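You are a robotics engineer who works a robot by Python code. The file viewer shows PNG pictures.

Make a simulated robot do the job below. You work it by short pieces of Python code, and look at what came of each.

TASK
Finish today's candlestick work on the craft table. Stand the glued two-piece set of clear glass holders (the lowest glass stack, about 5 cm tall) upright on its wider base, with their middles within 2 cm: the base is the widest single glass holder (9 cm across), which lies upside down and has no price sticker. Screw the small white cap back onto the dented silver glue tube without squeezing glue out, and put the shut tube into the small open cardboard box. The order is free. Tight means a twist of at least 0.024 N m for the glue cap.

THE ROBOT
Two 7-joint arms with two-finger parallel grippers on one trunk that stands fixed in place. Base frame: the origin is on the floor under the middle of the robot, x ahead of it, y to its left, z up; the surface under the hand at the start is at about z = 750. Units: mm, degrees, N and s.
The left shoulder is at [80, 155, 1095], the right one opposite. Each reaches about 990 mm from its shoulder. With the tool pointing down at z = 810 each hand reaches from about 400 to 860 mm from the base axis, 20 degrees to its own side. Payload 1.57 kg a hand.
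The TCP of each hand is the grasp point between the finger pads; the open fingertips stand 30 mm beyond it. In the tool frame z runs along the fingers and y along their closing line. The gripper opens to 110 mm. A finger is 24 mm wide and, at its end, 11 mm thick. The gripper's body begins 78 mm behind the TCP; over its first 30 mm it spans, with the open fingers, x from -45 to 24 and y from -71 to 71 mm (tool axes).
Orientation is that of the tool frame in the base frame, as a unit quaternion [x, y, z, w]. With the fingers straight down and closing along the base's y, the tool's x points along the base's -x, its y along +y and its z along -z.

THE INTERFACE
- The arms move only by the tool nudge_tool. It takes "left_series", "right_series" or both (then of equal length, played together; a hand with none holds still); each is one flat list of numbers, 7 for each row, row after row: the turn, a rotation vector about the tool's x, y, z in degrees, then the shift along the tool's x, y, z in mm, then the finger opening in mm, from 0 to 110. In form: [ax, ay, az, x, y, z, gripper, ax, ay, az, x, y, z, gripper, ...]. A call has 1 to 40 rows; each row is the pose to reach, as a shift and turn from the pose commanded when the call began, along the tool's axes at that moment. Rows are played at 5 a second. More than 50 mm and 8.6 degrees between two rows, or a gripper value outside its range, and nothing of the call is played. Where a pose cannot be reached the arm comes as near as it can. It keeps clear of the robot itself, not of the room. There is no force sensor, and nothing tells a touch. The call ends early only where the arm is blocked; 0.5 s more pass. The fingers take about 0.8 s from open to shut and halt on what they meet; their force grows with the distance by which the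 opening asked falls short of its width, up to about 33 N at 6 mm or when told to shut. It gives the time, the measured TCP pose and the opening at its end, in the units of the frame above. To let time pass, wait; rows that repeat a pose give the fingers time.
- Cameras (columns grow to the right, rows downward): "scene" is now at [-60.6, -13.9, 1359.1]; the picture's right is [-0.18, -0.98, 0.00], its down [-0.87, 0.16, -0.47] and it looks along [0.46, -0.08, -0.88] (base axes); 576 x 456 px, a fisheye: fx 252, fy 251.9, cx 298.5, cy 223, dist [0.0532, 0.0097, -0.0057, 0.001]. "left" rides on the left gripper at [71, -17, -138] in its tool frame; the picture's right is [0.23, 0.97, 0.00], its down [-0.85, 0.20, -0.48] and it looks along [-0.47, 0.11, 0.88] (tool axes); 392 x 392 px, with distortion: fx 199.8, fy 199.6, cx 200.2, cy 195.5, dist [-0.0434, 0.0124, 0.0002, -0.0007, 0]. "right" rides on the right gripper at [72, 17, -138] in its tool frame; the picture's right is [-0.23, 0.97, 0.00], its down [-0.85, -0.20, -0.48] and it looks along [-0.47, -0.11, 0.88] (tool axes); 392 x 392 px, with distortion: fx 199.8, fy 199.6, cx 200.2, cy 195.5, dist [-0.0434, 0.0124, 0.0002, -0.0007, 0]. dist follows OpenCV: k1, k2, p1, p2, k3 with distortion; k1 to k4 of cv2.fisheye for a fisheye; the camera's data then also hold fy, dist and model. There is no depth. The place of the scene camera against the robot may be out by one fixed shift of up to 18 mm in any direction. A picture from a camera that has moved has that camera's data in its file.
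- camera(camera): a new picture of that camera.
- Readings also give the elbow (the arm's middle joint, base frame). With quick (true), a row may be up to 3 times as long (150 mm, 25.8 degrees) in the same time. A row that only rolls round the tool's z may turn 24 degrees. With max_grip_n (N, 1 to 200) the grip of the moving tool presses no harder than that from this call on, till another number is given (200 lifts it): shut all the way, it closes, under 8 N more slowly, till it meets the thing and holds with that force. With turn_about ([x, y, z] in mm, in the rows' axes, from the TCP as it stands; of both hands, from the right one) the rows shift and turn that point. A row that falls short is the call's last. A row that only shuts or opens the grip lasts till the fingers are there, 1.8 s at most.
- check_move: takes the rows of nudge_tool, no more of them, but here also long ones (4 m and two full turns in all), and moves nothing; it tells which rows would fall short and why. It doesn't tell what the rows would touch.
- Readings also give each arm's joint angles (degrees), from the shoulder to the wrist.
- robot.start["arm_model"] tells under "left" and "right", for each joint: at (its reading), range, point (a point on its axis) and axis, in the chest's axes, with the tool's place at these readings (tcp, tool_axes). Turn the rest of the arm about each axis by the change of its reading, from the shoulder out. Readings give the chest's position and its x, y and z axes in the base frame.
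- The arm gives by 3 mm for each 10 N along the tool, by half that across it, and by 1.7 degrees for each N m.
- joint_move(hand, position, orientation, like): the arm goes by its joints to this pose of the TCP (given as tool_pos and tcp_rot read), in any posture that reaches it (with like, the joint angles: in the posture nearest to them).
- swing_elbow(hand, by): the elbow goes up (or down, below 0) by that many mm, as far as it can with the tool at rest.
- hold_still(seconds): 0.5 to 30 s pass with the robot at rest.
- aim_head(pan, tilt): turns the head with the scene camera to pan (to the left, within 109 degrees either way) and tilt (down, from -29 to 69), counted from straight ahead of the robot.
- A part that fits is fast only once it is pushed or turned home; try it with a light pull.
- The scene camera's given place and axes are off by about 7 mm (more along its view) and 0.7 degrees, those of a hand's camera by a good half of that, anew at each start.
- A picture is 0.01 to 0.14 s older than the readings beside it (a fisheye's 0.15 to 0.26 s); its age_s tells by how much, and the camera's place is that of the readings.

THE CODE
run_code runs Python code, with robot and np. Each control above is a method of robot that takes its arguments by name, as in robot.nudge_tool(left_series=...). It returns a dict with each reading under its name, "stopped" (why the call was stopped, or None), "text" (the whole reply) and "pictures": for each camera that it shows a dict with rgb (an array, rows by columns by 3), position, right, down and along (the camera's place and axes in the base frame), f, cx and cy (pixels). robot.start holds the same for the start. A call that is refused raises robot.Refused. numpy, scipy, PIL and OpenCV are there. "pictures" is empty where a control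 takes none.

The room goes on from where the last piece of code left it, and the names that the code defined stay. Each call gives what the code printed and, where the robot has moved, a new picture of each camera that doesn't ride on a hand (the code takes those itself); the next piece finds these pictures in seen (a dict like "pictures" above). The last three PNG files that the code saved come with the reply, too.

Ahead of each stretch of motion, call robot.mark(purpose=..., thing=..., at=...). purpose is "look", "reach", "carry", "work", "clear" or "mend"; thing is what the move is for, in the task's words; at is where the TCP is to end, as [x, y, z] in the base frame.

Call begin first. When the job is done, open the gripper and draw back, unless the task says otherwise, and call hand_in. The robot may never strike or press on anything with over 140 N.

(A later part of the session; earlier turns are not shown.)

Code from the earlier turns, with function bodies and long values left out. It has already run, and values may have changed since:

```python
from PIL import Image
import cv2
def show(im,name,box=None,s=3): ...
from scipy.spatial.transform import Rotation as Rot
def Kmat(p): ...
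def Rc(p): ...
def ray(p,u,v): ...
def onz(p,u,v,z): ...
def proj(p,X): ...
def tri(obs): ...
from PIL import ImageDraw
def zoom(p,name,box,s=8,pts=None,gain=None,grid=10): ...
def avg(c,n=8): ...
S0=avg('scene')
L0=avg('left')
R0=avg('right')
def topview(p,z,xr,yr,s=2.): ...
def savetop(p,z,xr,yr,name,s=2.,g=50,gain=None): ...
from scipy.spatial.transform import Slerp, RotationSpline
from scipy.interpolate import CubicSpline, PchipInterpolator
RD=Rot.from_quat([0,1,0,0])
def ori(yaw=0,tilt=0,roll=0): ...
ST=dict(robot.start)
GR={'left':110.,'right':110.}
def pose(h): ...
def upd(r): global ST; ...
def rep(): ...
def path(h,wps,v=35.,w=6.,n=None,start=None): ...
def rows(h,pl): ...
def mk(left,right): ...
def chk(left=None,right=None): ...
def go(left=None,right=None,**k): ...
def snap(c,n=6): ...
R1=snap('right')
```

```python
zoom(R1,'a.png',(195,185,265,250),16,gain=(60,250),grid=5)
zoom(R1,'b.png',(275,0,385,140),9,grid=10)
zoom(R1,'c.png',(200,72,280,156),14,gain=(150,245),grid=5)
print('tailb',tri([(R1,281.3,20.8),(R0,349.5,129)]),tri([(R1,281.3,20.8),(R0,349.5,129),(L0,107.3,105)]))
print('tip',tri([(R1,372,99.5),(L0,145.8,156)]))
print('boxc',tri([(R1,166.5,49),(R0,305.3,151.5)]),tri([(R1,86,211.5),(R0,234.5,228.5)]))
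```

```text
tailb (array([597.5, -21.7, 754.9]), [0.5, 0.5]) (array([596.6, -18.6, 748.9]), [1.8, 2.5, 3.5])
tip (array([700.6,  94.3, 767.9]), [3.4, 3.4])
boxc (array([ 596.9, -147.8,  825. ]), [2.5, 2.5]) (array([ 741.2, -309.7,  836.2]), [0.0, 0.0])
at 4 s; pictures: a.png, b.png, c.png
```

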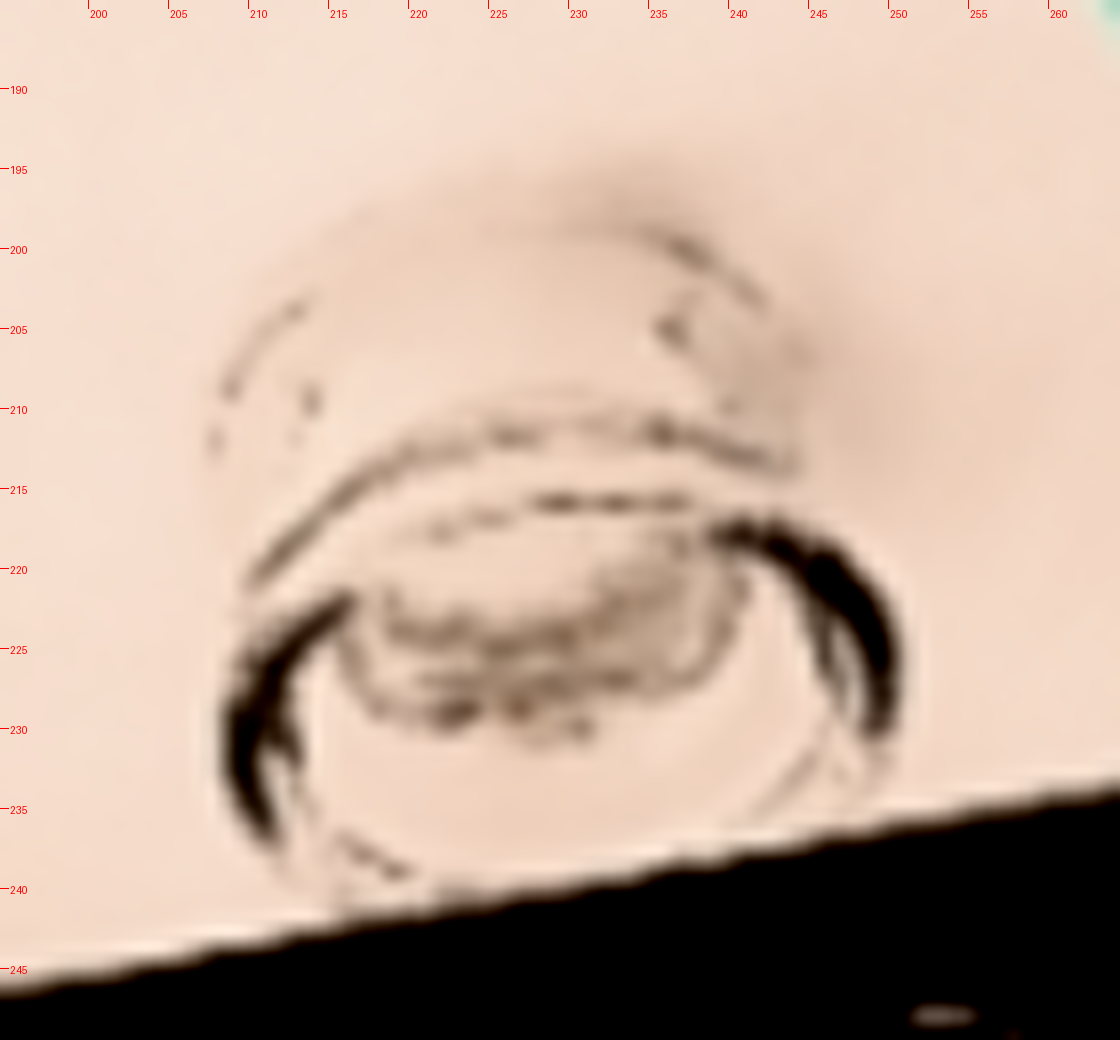

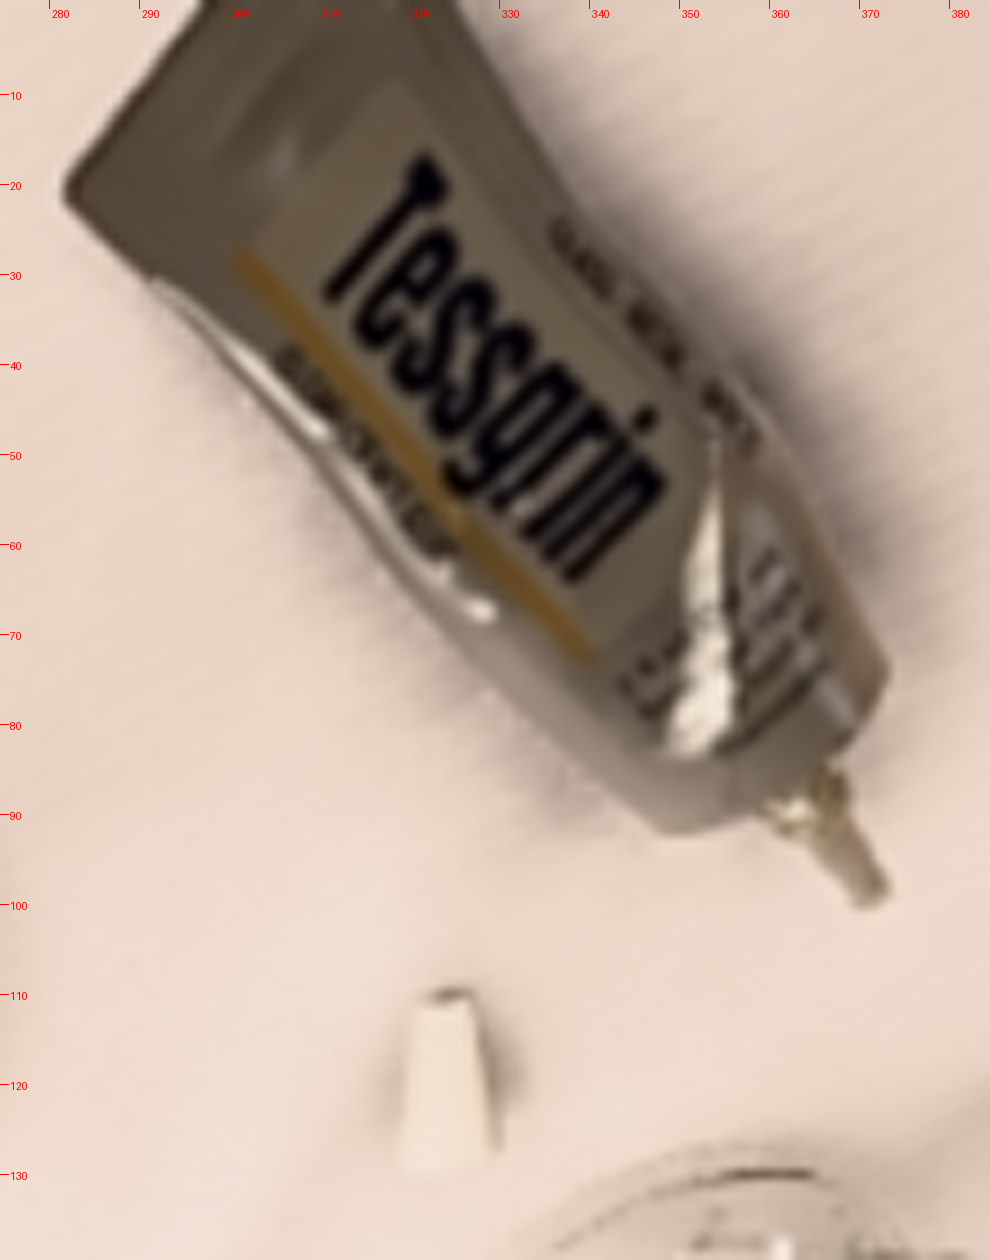

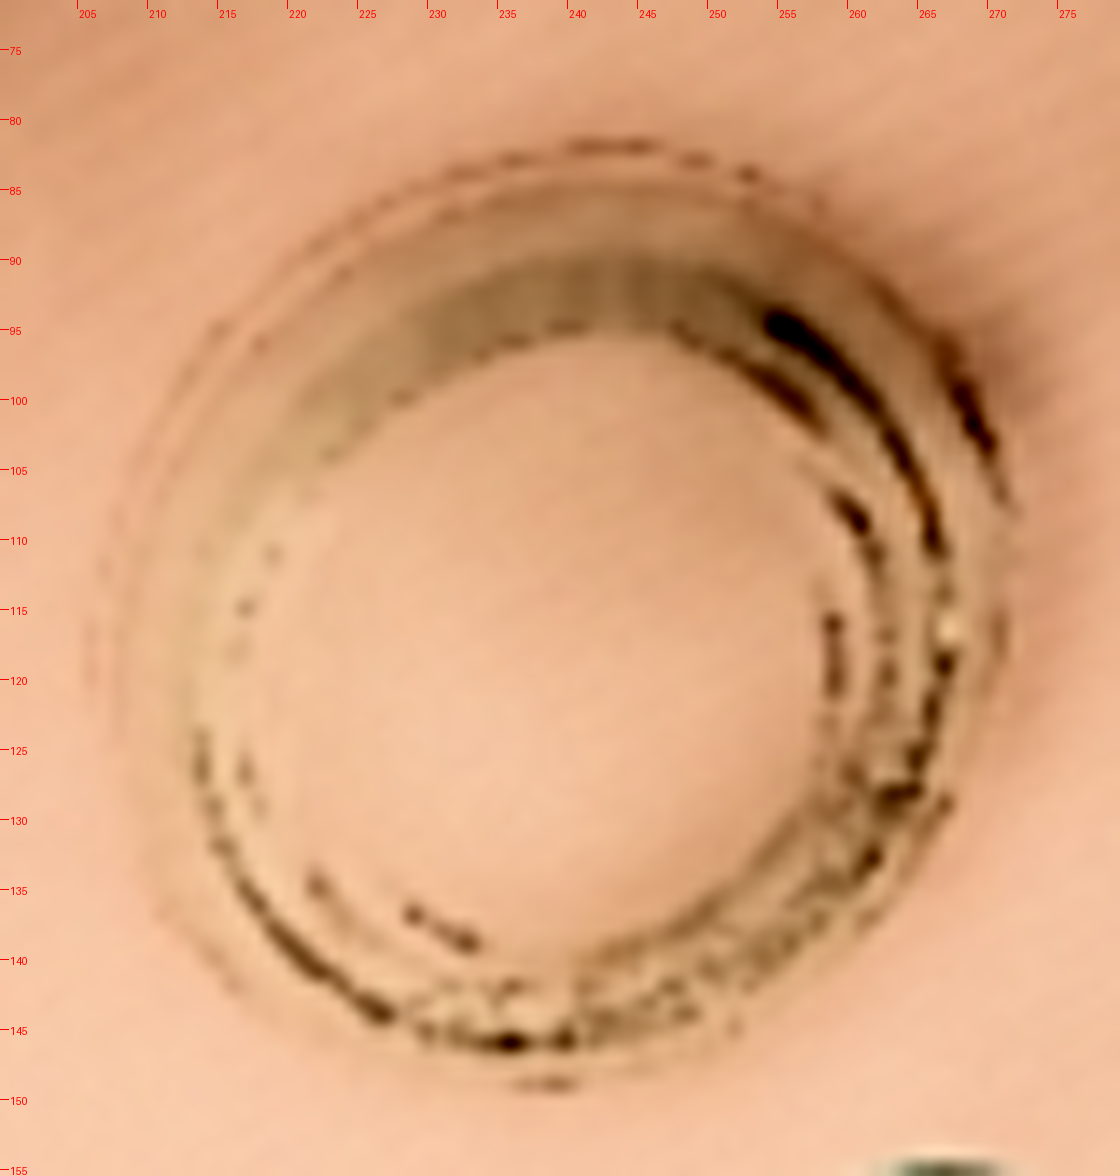

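```python
from scipy.optimize import least_squares
def fitc(p,uv,z):
    X=np.array([onz(p,u,v,z)[:2] for u,v in uv])
    f=lambda q:np.linalg.norm(X-q[:2],axis=1)-q[2]
    s=least_squares(f,[*X.mean(0),40]); return s.x.round(1),np.abs(s.fun).max().round(1)
bo=[(243,82),(233,83.7),(215,95),(208,108),(206,118),(211,136.5),(216,142),(239,149),(262,137),(267,129),(271,116),(270,103),(253,84)]
for z in (750,754,758): print('base',z,fitc(R1,bo,z))
top=[(208.3,231),(211.3,238),(250.7,226),(250,231),(246.5,218.7),(211,223.5),(216,241.5)]
for z in (795,800,805): print('top',z,fitc(R1,top,z))
def circ(c,r,n=36): a=np.linspace(0,2*np.pi,n,endpoint=False); return np.stack([c[0]+r*np.cos(a),c[1]+r*np.sin(a),np.full(n,c[2])],1)
def t2w(p,X): return p['tp']+p['tR'].apply(np.array(X,float))
F=[[x,y,z] for x in (-12,12) for y in (-55,55) for z in (30,20,10,0,-10,-20,-30)]
zoom(R1,'a.png',(90,140,330,270),5,pts=proj(R1,t2w(R1,F)))
zoom(L0,'b.png',(80,135,320,265),5,pts=proj(L0,t2w(L0,F)))
```

```text
base 750 (array([696.7, -79.7,  47.1]), np.float64(0.8))
base 754 (array([695.3, -80.3,  46.5]), np.float64(0.8))
base 758 (array([693.9, -80.9,  45.8]), np.float64(0.8))
top 795 (array([ 877. , -123.9,   39. ]), np.float64(0.3))
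top 800 (array([ 871.2, -123.9,   38.2]), np.float64(0.3))
top 805 (array([ 865.4, -123.9,   37.4]), np.float64(0.3))
at 4 s; pictures: a.png, b.png
```

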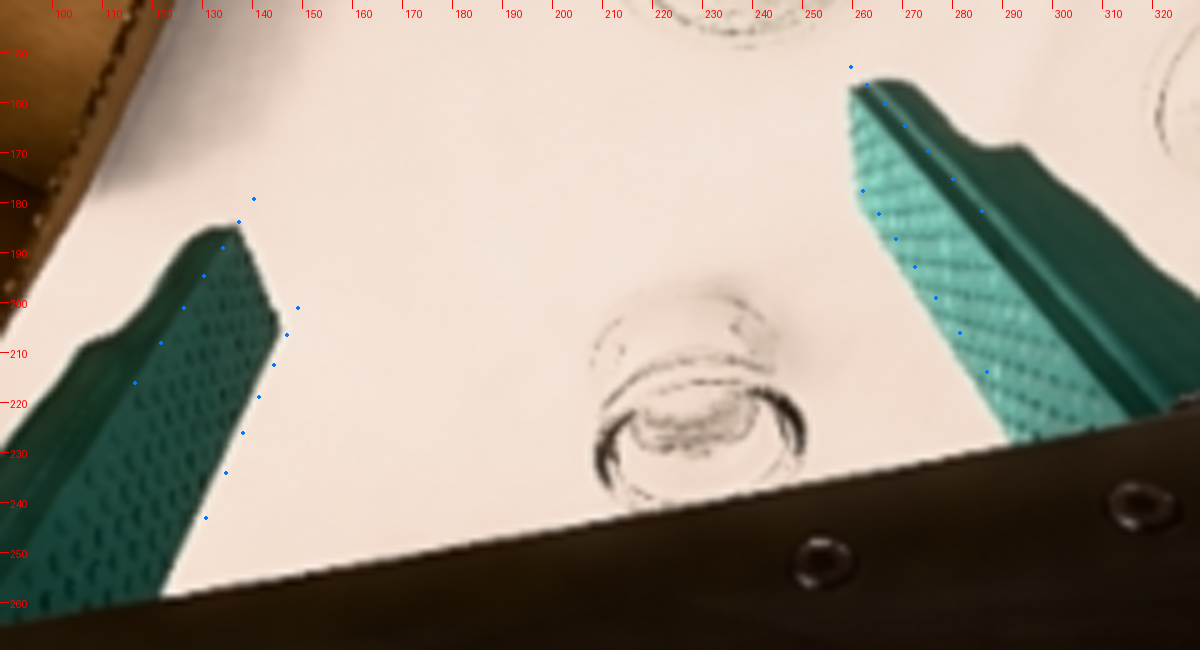

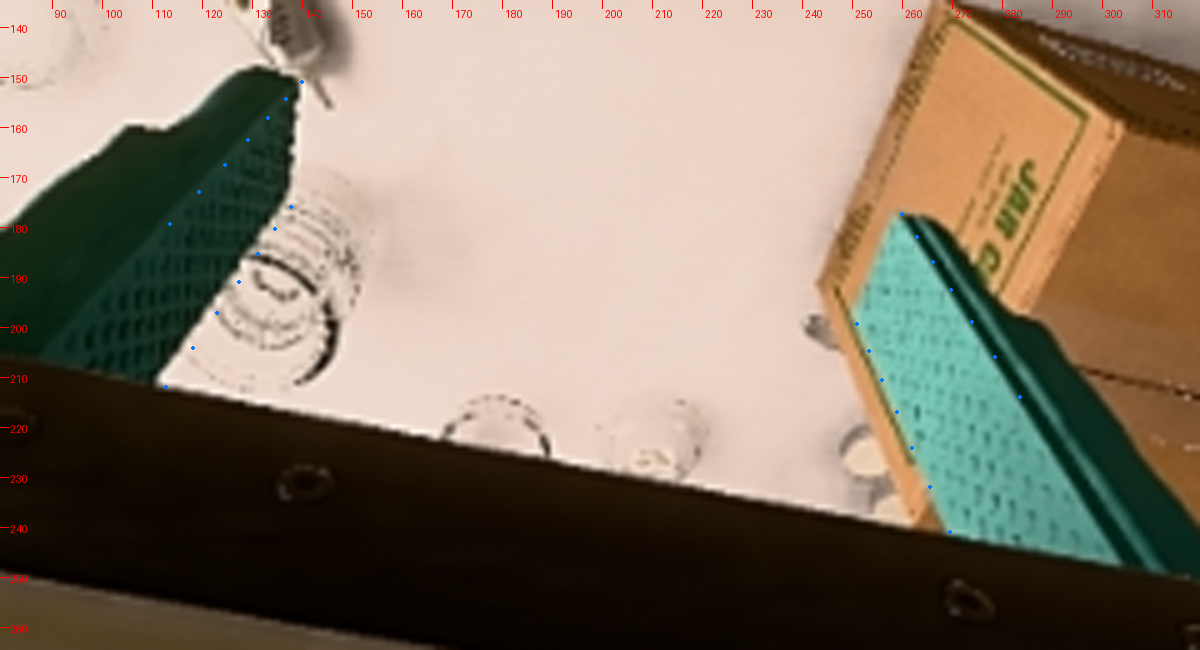

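```python
def multi(items,name,half=10,s=14,cols=4):
    tiles=[]
    for p,u,v,lab in items:
        H,W=p['rgb'].shape[:2]
        x0=int(np.clip(round(u)-half,0,W-2*half));y0=int(np.clip(round(v)-half,0,H-2*half))
        zoom(p,'/tmp/t.png',(x0,y0,x0+2*half,y0+2*half),s,pts=[(u,v)],gain=True,grid=5)
        im=Image.open('/tmp/t.png').copy(); ImageDraw.Draw(im).text((60,im.height-14),lab,fill=(0,160,0)); tiles.append(im)
    w=tiles[0].width; nr=(len(tiles)+cols-1)//cols
    o=Image.new('RGB',(w*cols,w*nr))
    for i,t in enumerate(tiles): o.paste(t,((i%cols)*w,(i//cols)*w))
    o.save(name)
multi([(R1,137.2,184.3,'R+-'),(R1,146,205.5,'R--'),(R1,259.3,157.3,'R++'),(R1,261,180.5,'R-+'),
(L0,139.5,151,'L+-'),(L0,137,174.5,'L--'),(L0,258.5,177.3,'L++'),(L0,249.5,198.5,'L-+'),
(R1,166.5,49,'R1 boxA'),(R0,305.3,151.5,'R0 boxA'),(R1,86,211.5,'R1 boxB'),(R0,234.5,228.5,'R0 boxB'),
(R1,281.3,20.8,'R1 tailb'),(R0,349.5,129,'R0 tailb'),(L0,107.3,105,'L0 tailb'),(R0,151,100,'R0 table')],'a.png')
```

```text
at 4 s; pictures: t.png, a.png
```

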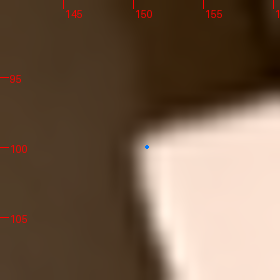

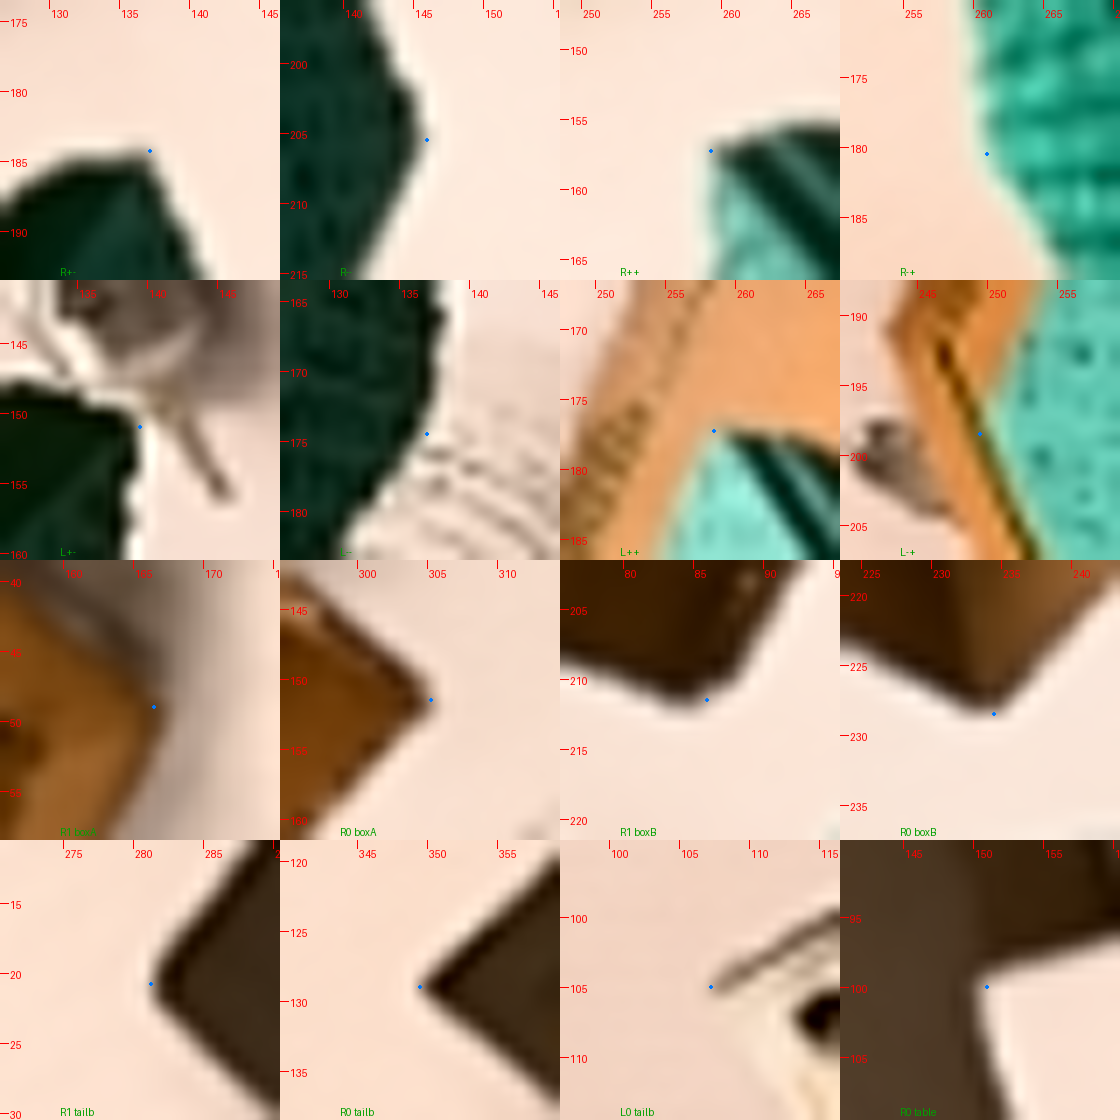

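```python
import os
_multi=multi
def multi(items,name,half=10,s=14,cols=4):
    _multi(items,name,half,s,cols)
    if os.path.exists('/tmp/t.png'): os.remove('/tmp/t.png')
CAL={'left':np.zeros(6),'right':np.zeros(6),'scene':np.zeros(6)}
def C(p,cal=None):
    h=p.get('hand','scene'); c=(cal or CAL)[h]; R=Rc(p); q=dict(p)
    q['position']=p['position']+R@c[3:]; R2=R@Rot.from_rotvec(np.radians(c[:3])).as_matrix()
    q['right'],q['down'],q['along']=R2[:,0],R2[:,1],R2[:,2]; return q
FING=[(R1,1,-1,137.1,184.3),(R1,-1,-1,146,205.7),(R1,1,1,259.2,157.1),(R1,-1,1,261,180.7),
(L0,1,-1,139.5,150.8),(L0,-1,-1,137,174.3),(L0,1,1,258.5,177.2),(L0,-1,1,249.7,198.5)]
FING=[f+(55.,) for f in FING]
OBS={'taila':[(S0,258.7,144),(L0,120,96.8),(R0,366.5,113)],
'tailb':[(S0,267,137.5),(L0,107.3,105),(R0,349.5,129),(R1,281.3,20.8)],
'tip':[(S0,233.7,119.7),(L0,145.6,156),(R1,371.5,99)],
'boxA':[(R0,305.3,151.5),(S0,306.3,115.7)],
'boxAbot':[(L0,53,91),(S0,305.4,133.6),(R1,167.3,49)],
'boxB':[(R1,85.5,212),(R0,234.3,228.7),(S0,340.5,89.3)],
'capend':[(R1,324.5,110.3),(R0,371,170.2),(S0,248.3,120)]}
def BA(verbose=True):
    names=list(OBS); X0=np.concatenate([tri(OBS[n])[0] for n in names])
    def unpack(x): return {'left':x[0:6],'right':x[6:12],'scene':x[12:18]},x[18:20],x[20:].reshape(-1,3)
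    def res(x,pr=False):
        cal,fg,X=unpack(x); r=[]
        for h in ('left','right'): r+=list(cal[h][:3]/0.3)+list(cal[h][3:]/np.array([2.2,2.2,3.]))
        r+=list(cal['scene'][:3]/0.5)+list(cal['scene'][3:]/10)
        r+=[(fg[0]-11.5)/1,(fg[1]-30)/0.7]
        for p,sx,sy,u,v,hg in FING:
            e=proj(C(p,cal),t2w(p,[sx*fg[0],sy*hg,fg[1]]))[0]-[u,v]; r+=list(e/0.5)
            if pr: print('f',p['hand'],sx,sy,e.round(1))
        for n,Xi in zip(names,X):
            es=[proj(C(p,cal),Xi)[0]-[u,v] for p,u,v in OBS[n]]
            for e in es: r+=list(e/0.5)
            if pr: print(n,Xi.round(1),[tuple(float(a) for a in e.round(1)) for e in es])
        return np.array(r)
    s=least_squares(res,np.r_[np.zeros(18),11.5,30,X0],loss='soft_l1',f_scale=2.)
    cal,fg,X=unpack(s.x); res(s.x,verbose); print({k:v.round(2) for k,v in cal.items()},fg.round(1))
    CAL.update(cal); return dict(zip(names,X))
W=BA()
for z in (750,754,758): print('base',z,fitc(C(R1),bo,z))
for z in (795,800,805): print('top',z,fitc(C(R1),top,z))
print(tri([(C(S0),285.4,82.3),(C(R1),229.8,228.7)]))
```

```text
f right 1 -1 [0.1 0.1]
f right -1 -1 [ 0.2 -0.2]
f right 1 1 [-0.5 -0.2]
f right -1 1 [0.3 0.3]
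f left 1 -1 [-0.2 -0.2]
f left -1 -1 [0.1 0. ]
f left 1 1 [-0.   0.2]
f left -1 1 [ 0.2 -0.2]
taila [570.7  13.4 750.8] [(0.1, 0.0), (0.1, -0.1), (0.0, 0.1)]
tailb [597.6 -18.1 749. ] [(0.3, 0.3), (-0.1, 0.1), (-0.1, 0.1), (0.2, -0.0)]
tip [702.6  94.5 766.5] [(0.2, 0.1), (-0.0, 0.3), (0.0, -0.1)]
boxA [ 594.2 -151.6  830. ] [(-0.0, -0.0), (-0.0, -0.0)]
boxAbot [ 594.1 -149.6  750.7] [(-0.0, 0.1), (-0.4, 0.1), (-0.1, -0.0)]
boxB [ 740.5 -309.2  829.9] [(0.0, -0.1), (-0.1, 0.0), (-0.1, -0.3)]
capend [710.   43.2 750.6] [(0.1, -0.1), (-0.2, 0.1), (-0.1, -0.2)]
{'left': array([-0.41,  0.01, -0.29,  0.88, -0.41, -1.45]), 'right': array([ 0.22, -0.13,  0.34,  2.26, -3.22,  3.35]), 'scene': array([ 0.01,  0.08, -0.59, -3.28,  2.95,  4.91])} [11.5 29.6]
base 750 (array([694.4, -77.8,  46.4]), np.float64(0.8))
base 754 (array([693. , -78.4,  45.7]), np.float64(0.8))
base 758 (array([691.6, -79. ,  45.1]), np.float64(0.8))
top 795 (array([ 869.8, -122.4,   38.1]), np.float64(0.3))
top 800 (array([ 864.1, -122.4,   37.3]), np.float64(0.3))
top 805 (array([ 858.3, -122.4,   36.5]), np.float64(0.3))
(array([ 859.7, -120. ,  802.2]), [1.6, 1.6])
at 4 s; pictures: none, as the robot has not moved
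```

```python
Rg=ori(0,15); zg=Rg.apply([0,0,1])
G=np.array([862,-122,797.])-8*zg
go(right=path('right',[(G-55*zg,Rg,110)]))
R2=snap('right')
zoom(R2,'a.png',(120,100,300,260),7,pts=proj(C(R2),np.r_[circ([862,-122,801],37),circ([862,-122,751],37)]))
```

```text
t 5.7 stopped None
left [ 576.4  216.5 1151.2] z [-0.004 -0.002 -1.   ] x [-1.     0.     0.004] gap 110.0 q [-2.2, 16.2, -4.7, 89.7, -8.2, 73.8, -0.1] elbow [226.8, 212.1, 1456.4]
right [ 845.2 -122.3  857.5] z [ 0.256  0.006 -0.967] x [-0.967  0.003 -0.256] gap 110.2 q [-2.5, 66.3, 0.3, 51.4, -12.9, 48.2, 9.0] elbow [453.6, -159.2, 1217.4]
at 6 s; pictures: scene, a.png
```

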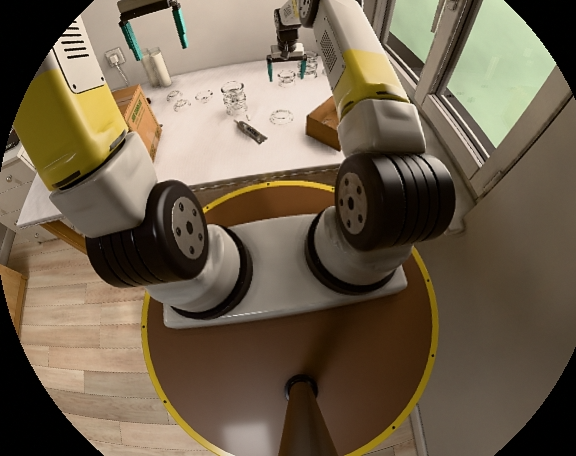

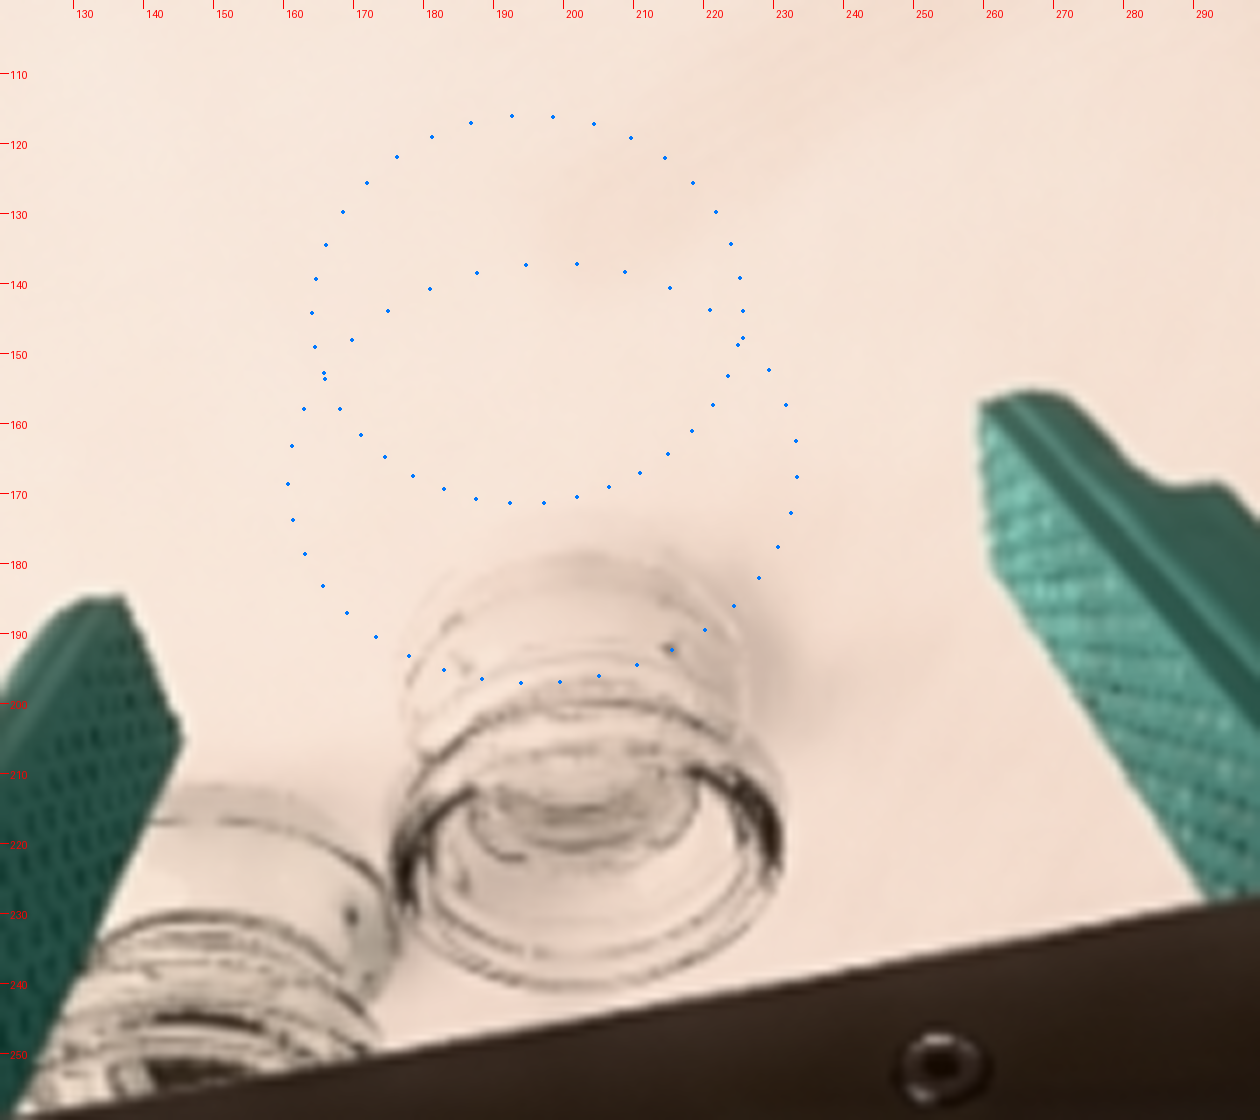

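```python
S2=snap('scene'); R2b=snap('right')
zoom(S2,'a.png',(200,30,380,160),7,gain=True)
zoom(R2b,'b.png',(0,0,392,392),3,grid=20)
zoom(S0,'c.png',(200,30,380,160),7,gain=True)
print(R2b['position'],R2['position'],R2b['tp'])
```

```text
[ 742.7 -104.9  972.2] [ 742.7 -104.9  972.2] [ 845.2 -122.3  857.5]
at 6 s; pictures: a.png, b.png, c.png
```

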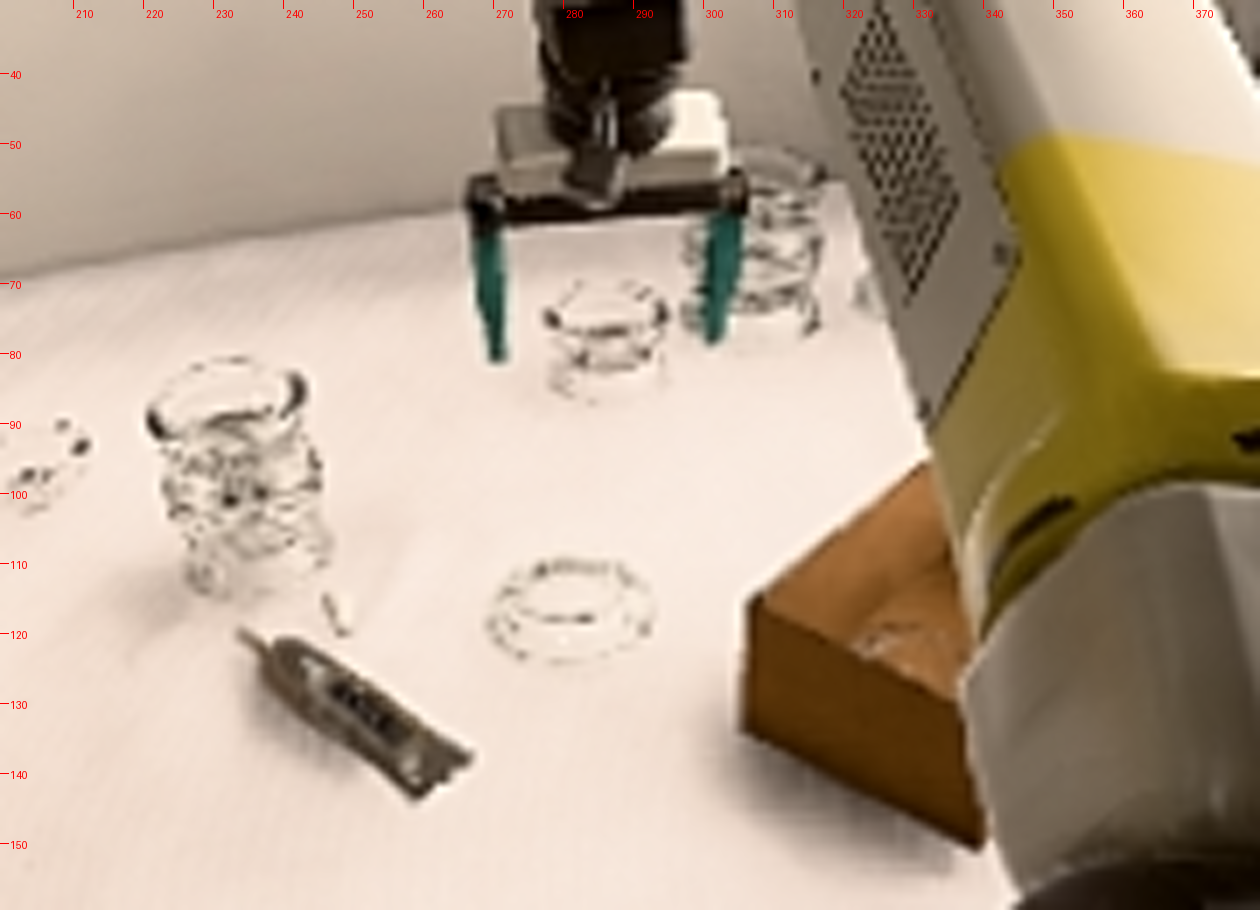

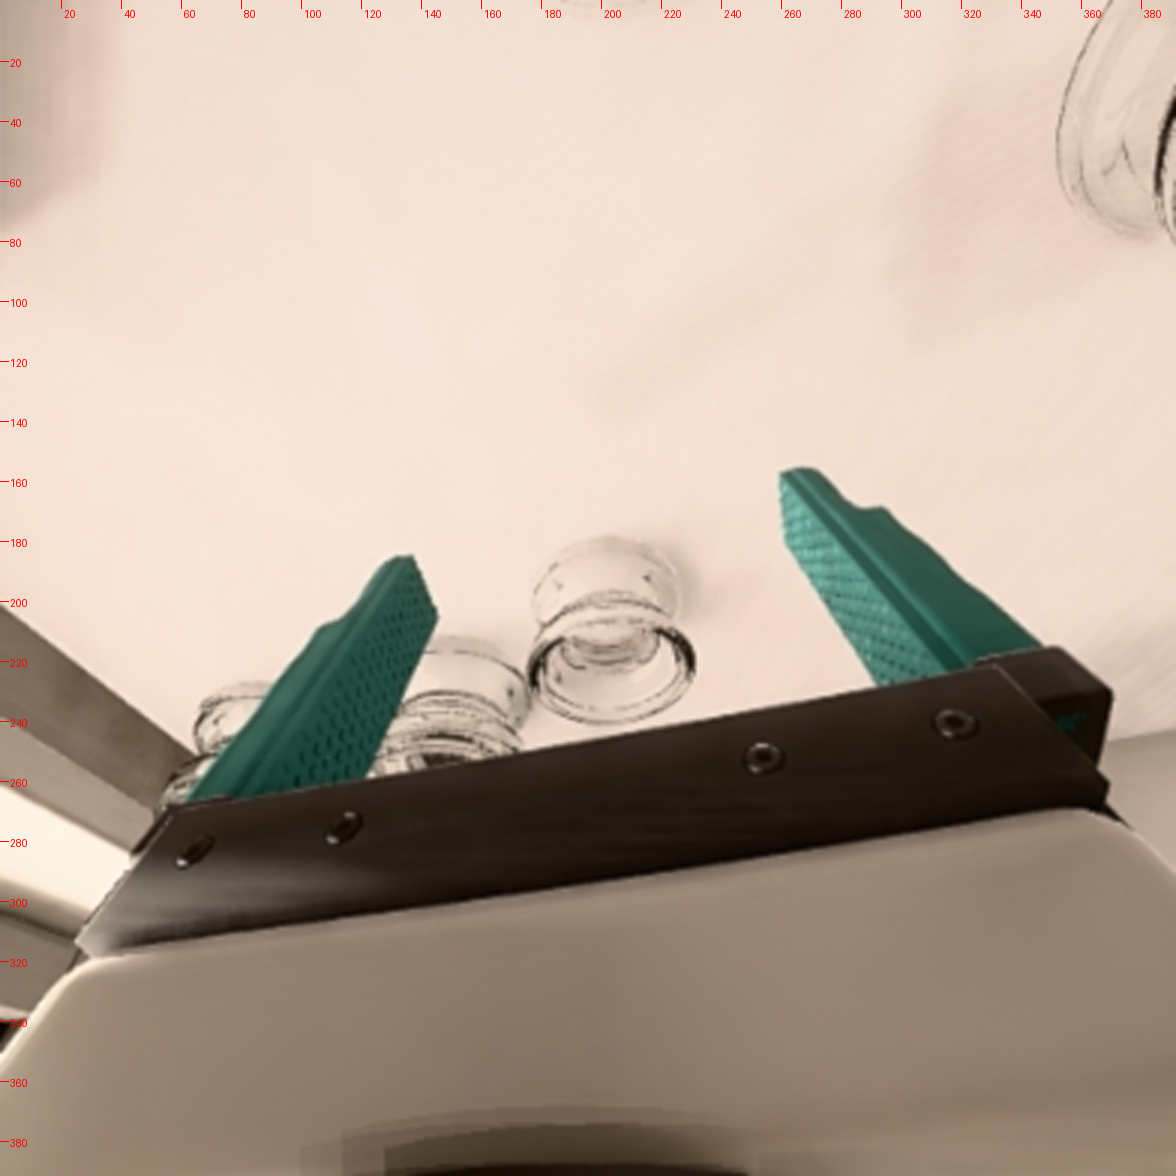

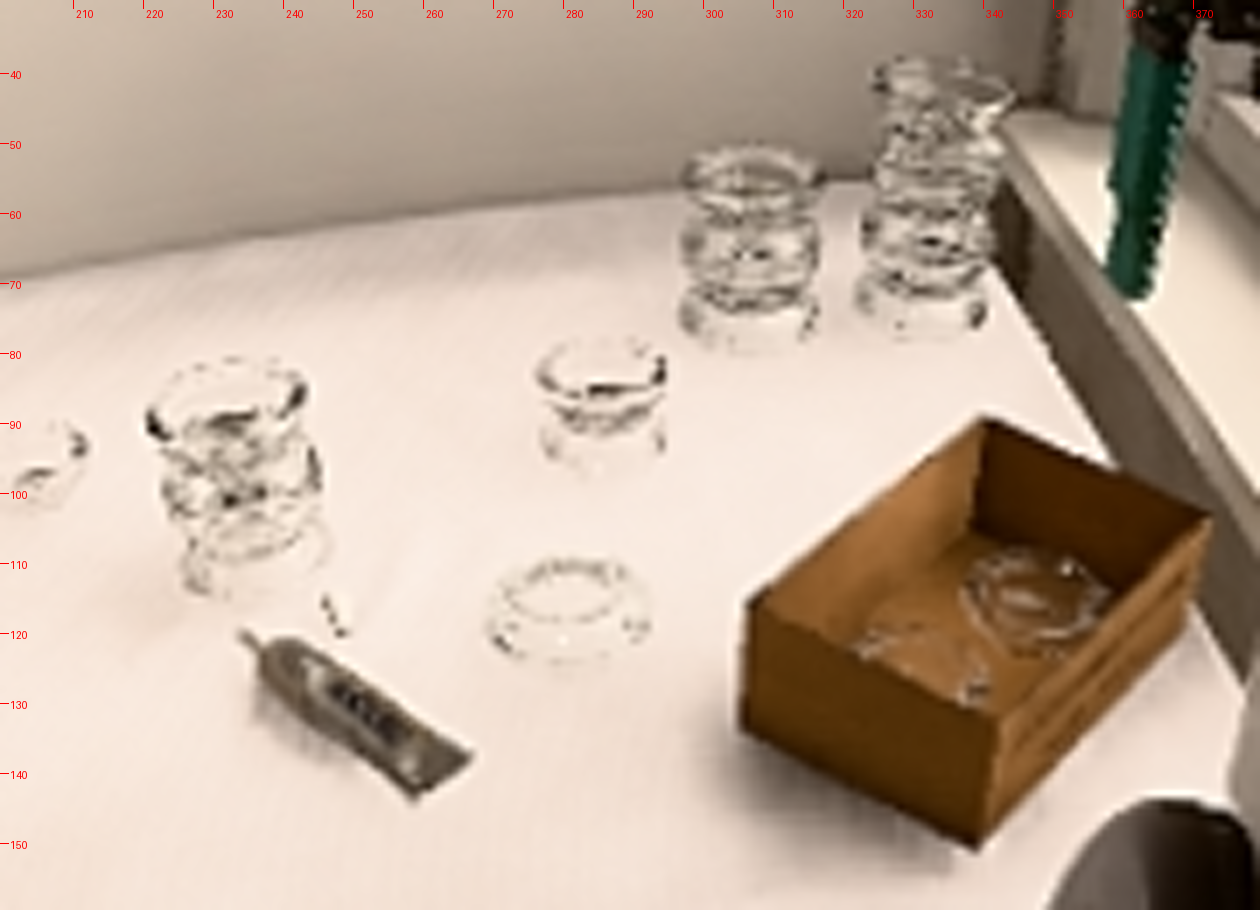

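```python
top2=[(175.3,222),(177.5,231),(186,237.7),(200,241.3),(215,238.5),(227,229.5),(231.3,219),(228,211.5)]
for z in (795,800,805): print('top',z,fitc(C(R2b),top2,z))
bot2=[(177,202),(180,190),(190,181.5),(202,178.3),(215,181),(223,189),(226,198)]
for z in (750,754): print('bot',z,fitc(C(R2b),bot2,z))
print(onz(C(S2),286.2,73.7,801), onz(C(S0),285.4,82.3,801))
print('other stack',onz(C(S0),306.5,74.5,750),onz(C(S0),306.8,54,850),onz(C(S0),331,72.5,750))
for tilt in (20,25,30,35,40):
    Rg=ori(-5,tilt); zg=Rg.apply([0,0,1]); G=np.array([938,-137,797.])-8*zg
    print(tilt,end=' '); r=robot.check_move(**mk(None,[(G-40*zg,Rg,110),(G,Rg,110),(G+[-10,0,50],Rg,110)])); print(r['text'])
```

```text
top 795 (array([ 955.8, -136.2,   38.6]), np.float64(1.8))
top 800 (array([ 949.7, -135.2,   37.5]), np.float64(1.7))
top 805 (array([ 943.5, -134.2,   36.4]), np.float64(1.7))
bot 750 (array([ 949.4, -134.3,   37.1]), np.float64(1.4))
bot 754 (array([ 945.7, -133.7,   36.4]), np.float64(1.3))
[ 933.51624161 -131.07789245  801.        ] [ 863.07890021 -118.94357191  801.        ]
other stack [1003.27364095 -233.69172698  750.        ] [1012.78095395 -234.13362374  850.        ] [1010.24423835 -351.72472132  750.        ]
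20 right hand would fall short: row 1, 2, 3 (row 1: the arm is stretched; short by 20.0 mm and 2.0 degrees; no clear posture reaches the last pose from here; it does with the tool turned by [18.0, -23.0, 7.0] degrees about the base axes)
25 right hand would fall short: row 2, 3 (row 2: the arm is stretched; short by 21.0 mm and 0.0 degrees; another posture of the arm reaches the last pose)
30 every row is in reach
35 every row is in reach
40 every row is in reach
at 6 s; pictures: scene
```

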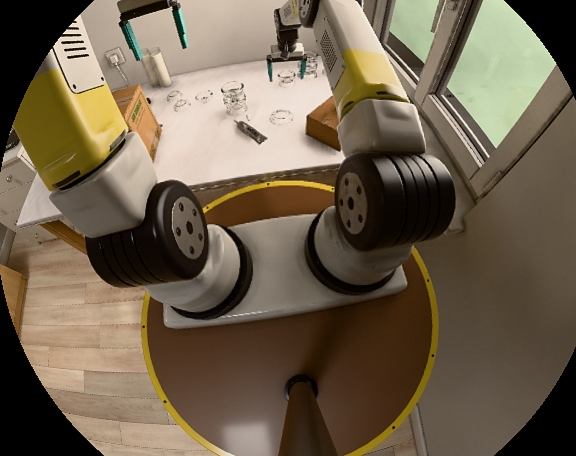

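```python
print(fitc(C(R2b),[(141,212.5),(150,211.5),(163,214.5),(173,222),(176.5,232),(175,240)],752))
S3=snap('scene');R3=snap('right'); print(ST['time_s'],robot.camera(camera='right')['time_s'])
zoom(R3,'a.png',(120,160,250,260),9,pts=proj(C(R3),np.r_[circ([948,-135,801],37),circ([948,-135,751],37),circ([1005,-234,752],45)]))
zoom(S3,'b.png',(260,45,330,100),16,pts=proj(C(S3),np.r_[circ([948,-135,801],37,18),circ([948,-135,751],37,18)]),gain=True)
for yaw,tilt in ((-12,35),(-12,38)):
    Rg=ori(yaw,tilt); zg=Rg.apply([0,0,1]); G=np.array([948,-135,797.])-8*zg
    r=robot.check_move(**mk(None,[(G-45*zg,Rg,110),(G,Rg,110),(G+[-10,0,50],Rg,110)])); print(r['text'])
```

```text
(array([ 998.9, -241.1,   51.3]), np.float64(2.1))
Traceback (most recent call last):
  File "code13", line 3, in <module>
    S3=snap('scene');R3=snap('right'); print(ST['time_s'],robot.camera(camera='right')['time_s'])
                                                          ~~~~~~~~~~~~~~~~~~~~~~~~~~~~^^^^^^^^^^
KeyError: 'time_s'
at 6 s; pictures: none, as the robot has not moved
```

```python
zoom(R3,'a.png',(120,160,250,260),9,pts=proj(C(R3),np.r_[circ([948,-135,801],37),circ([948,-135,751],37),circ([1000,-238,752],46)]))
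zoom(S3,'b.png',(260,45,330,100),16,pts=proj(C(S3),np.r_[circ([948,-135,801],37,18),circ([948,-135,751],37,18)]),gain=True)
for yaw,tilt in ((-12,35),(-12,38)):
    Rg=ori(yaw,tilt); zg=Rg.apply([0,0,1]); G=np.array([948,-135,797.])-8*zg
    r=robot.check_move(**mk(None,[(G-45*zg,Rg,110),(G,Rg,110),(G+[-10,0,50],Rg,110)])); print(r['text'])
```

```text
every row is in reach
every row is in reach
at 6 s; pictures: scene, a.png, b.png
```

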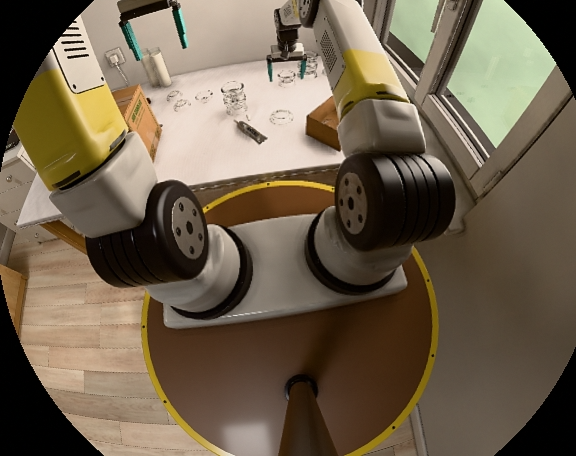

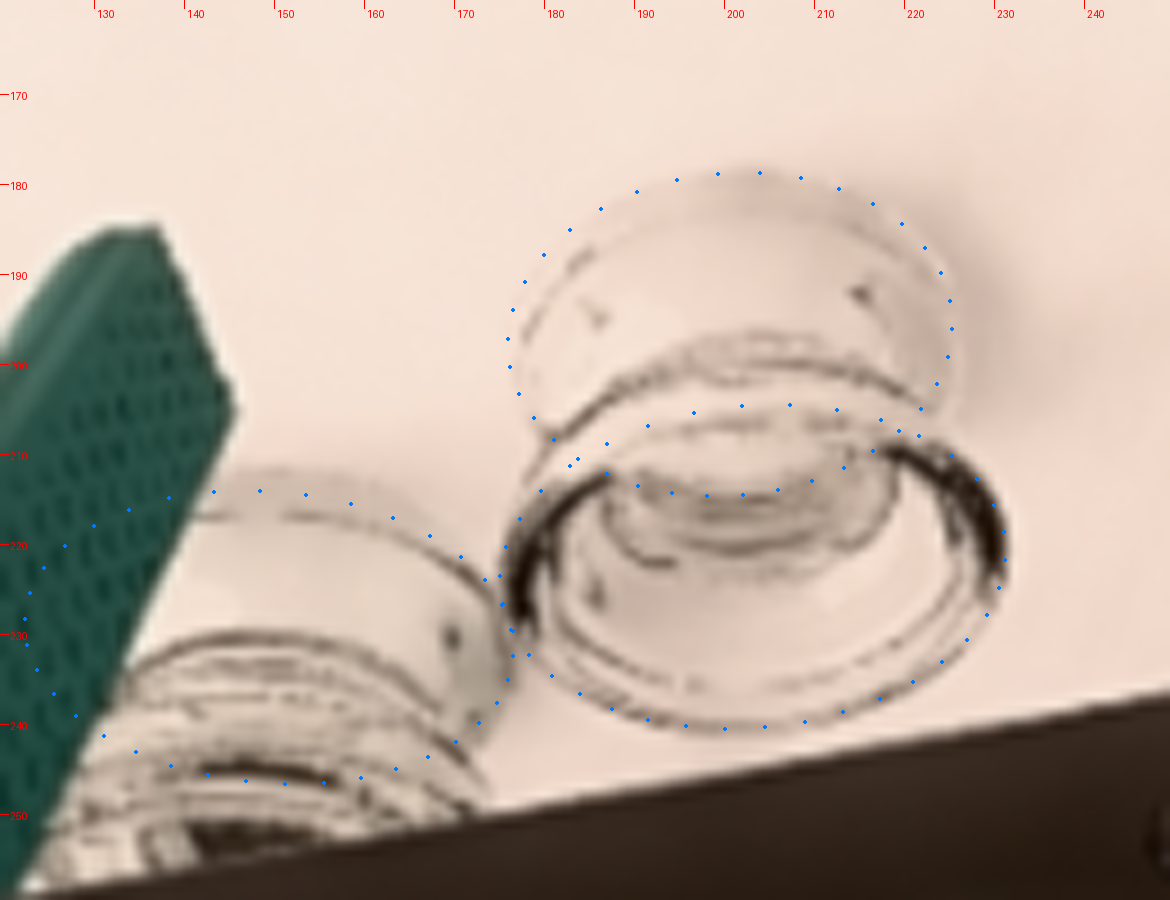

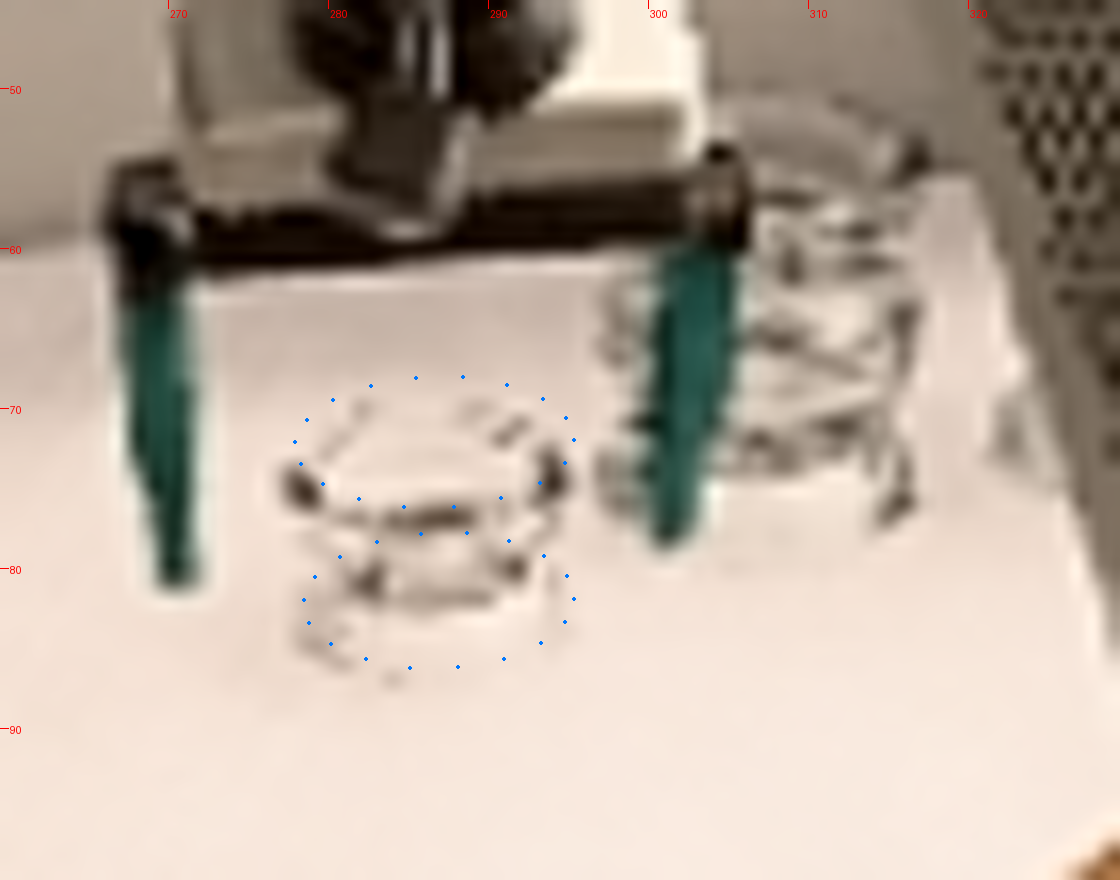

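```python
Rg=ori(-12,35); zg=Rg.apply([0,0,1]); G=np.array([947,-135,797.])-8*zg
robot.mark(purpose='reach',thing='glued two-piece set of glass holders',at=[float(x) for x in G.round()])
go(right=path('right',[(G-42*zg,Rg,100)]))
R4=snap('right')
zoom(R4,'a.png',(110,100,290,260),7,pts=proj(C(R4),np.r_[circ([947,-135,801],37),circ([947,-135,751],37),circ([998,-238,752],46)]))
print(ST['chest position'],ST['chest axes'])
```

```text
t 8.4 stopped None
left [ 576.5  216.6 1151.1] z [-0.004 -0.002 -1.   ] x [-1.     0.     0.004] gap 110.0 q [-2.2, 16.2, -4.7, 89.7, -8.2, 73.8, -0.1] elbow [226.8, 212.1, 1456.4]
right [ 919.6 -127.5  838.1] z [ 0.56  -0.125 -0.819] x [-0.802  0.165 -0.574] gap 100.2 q [-9.2, 72.3, -13.3, 49.9, -15.5, 26.2, 29.7] elbow [463.0, -119.8, 1187.2]
[83.9, 0.8, 1095.2] [[1.0, 0.0, -0.0039], [0.0, 1.0, -0.0003], [0.0039, 0.0003, 1.0]]
at 8 s; pictures: scene, a.png
```

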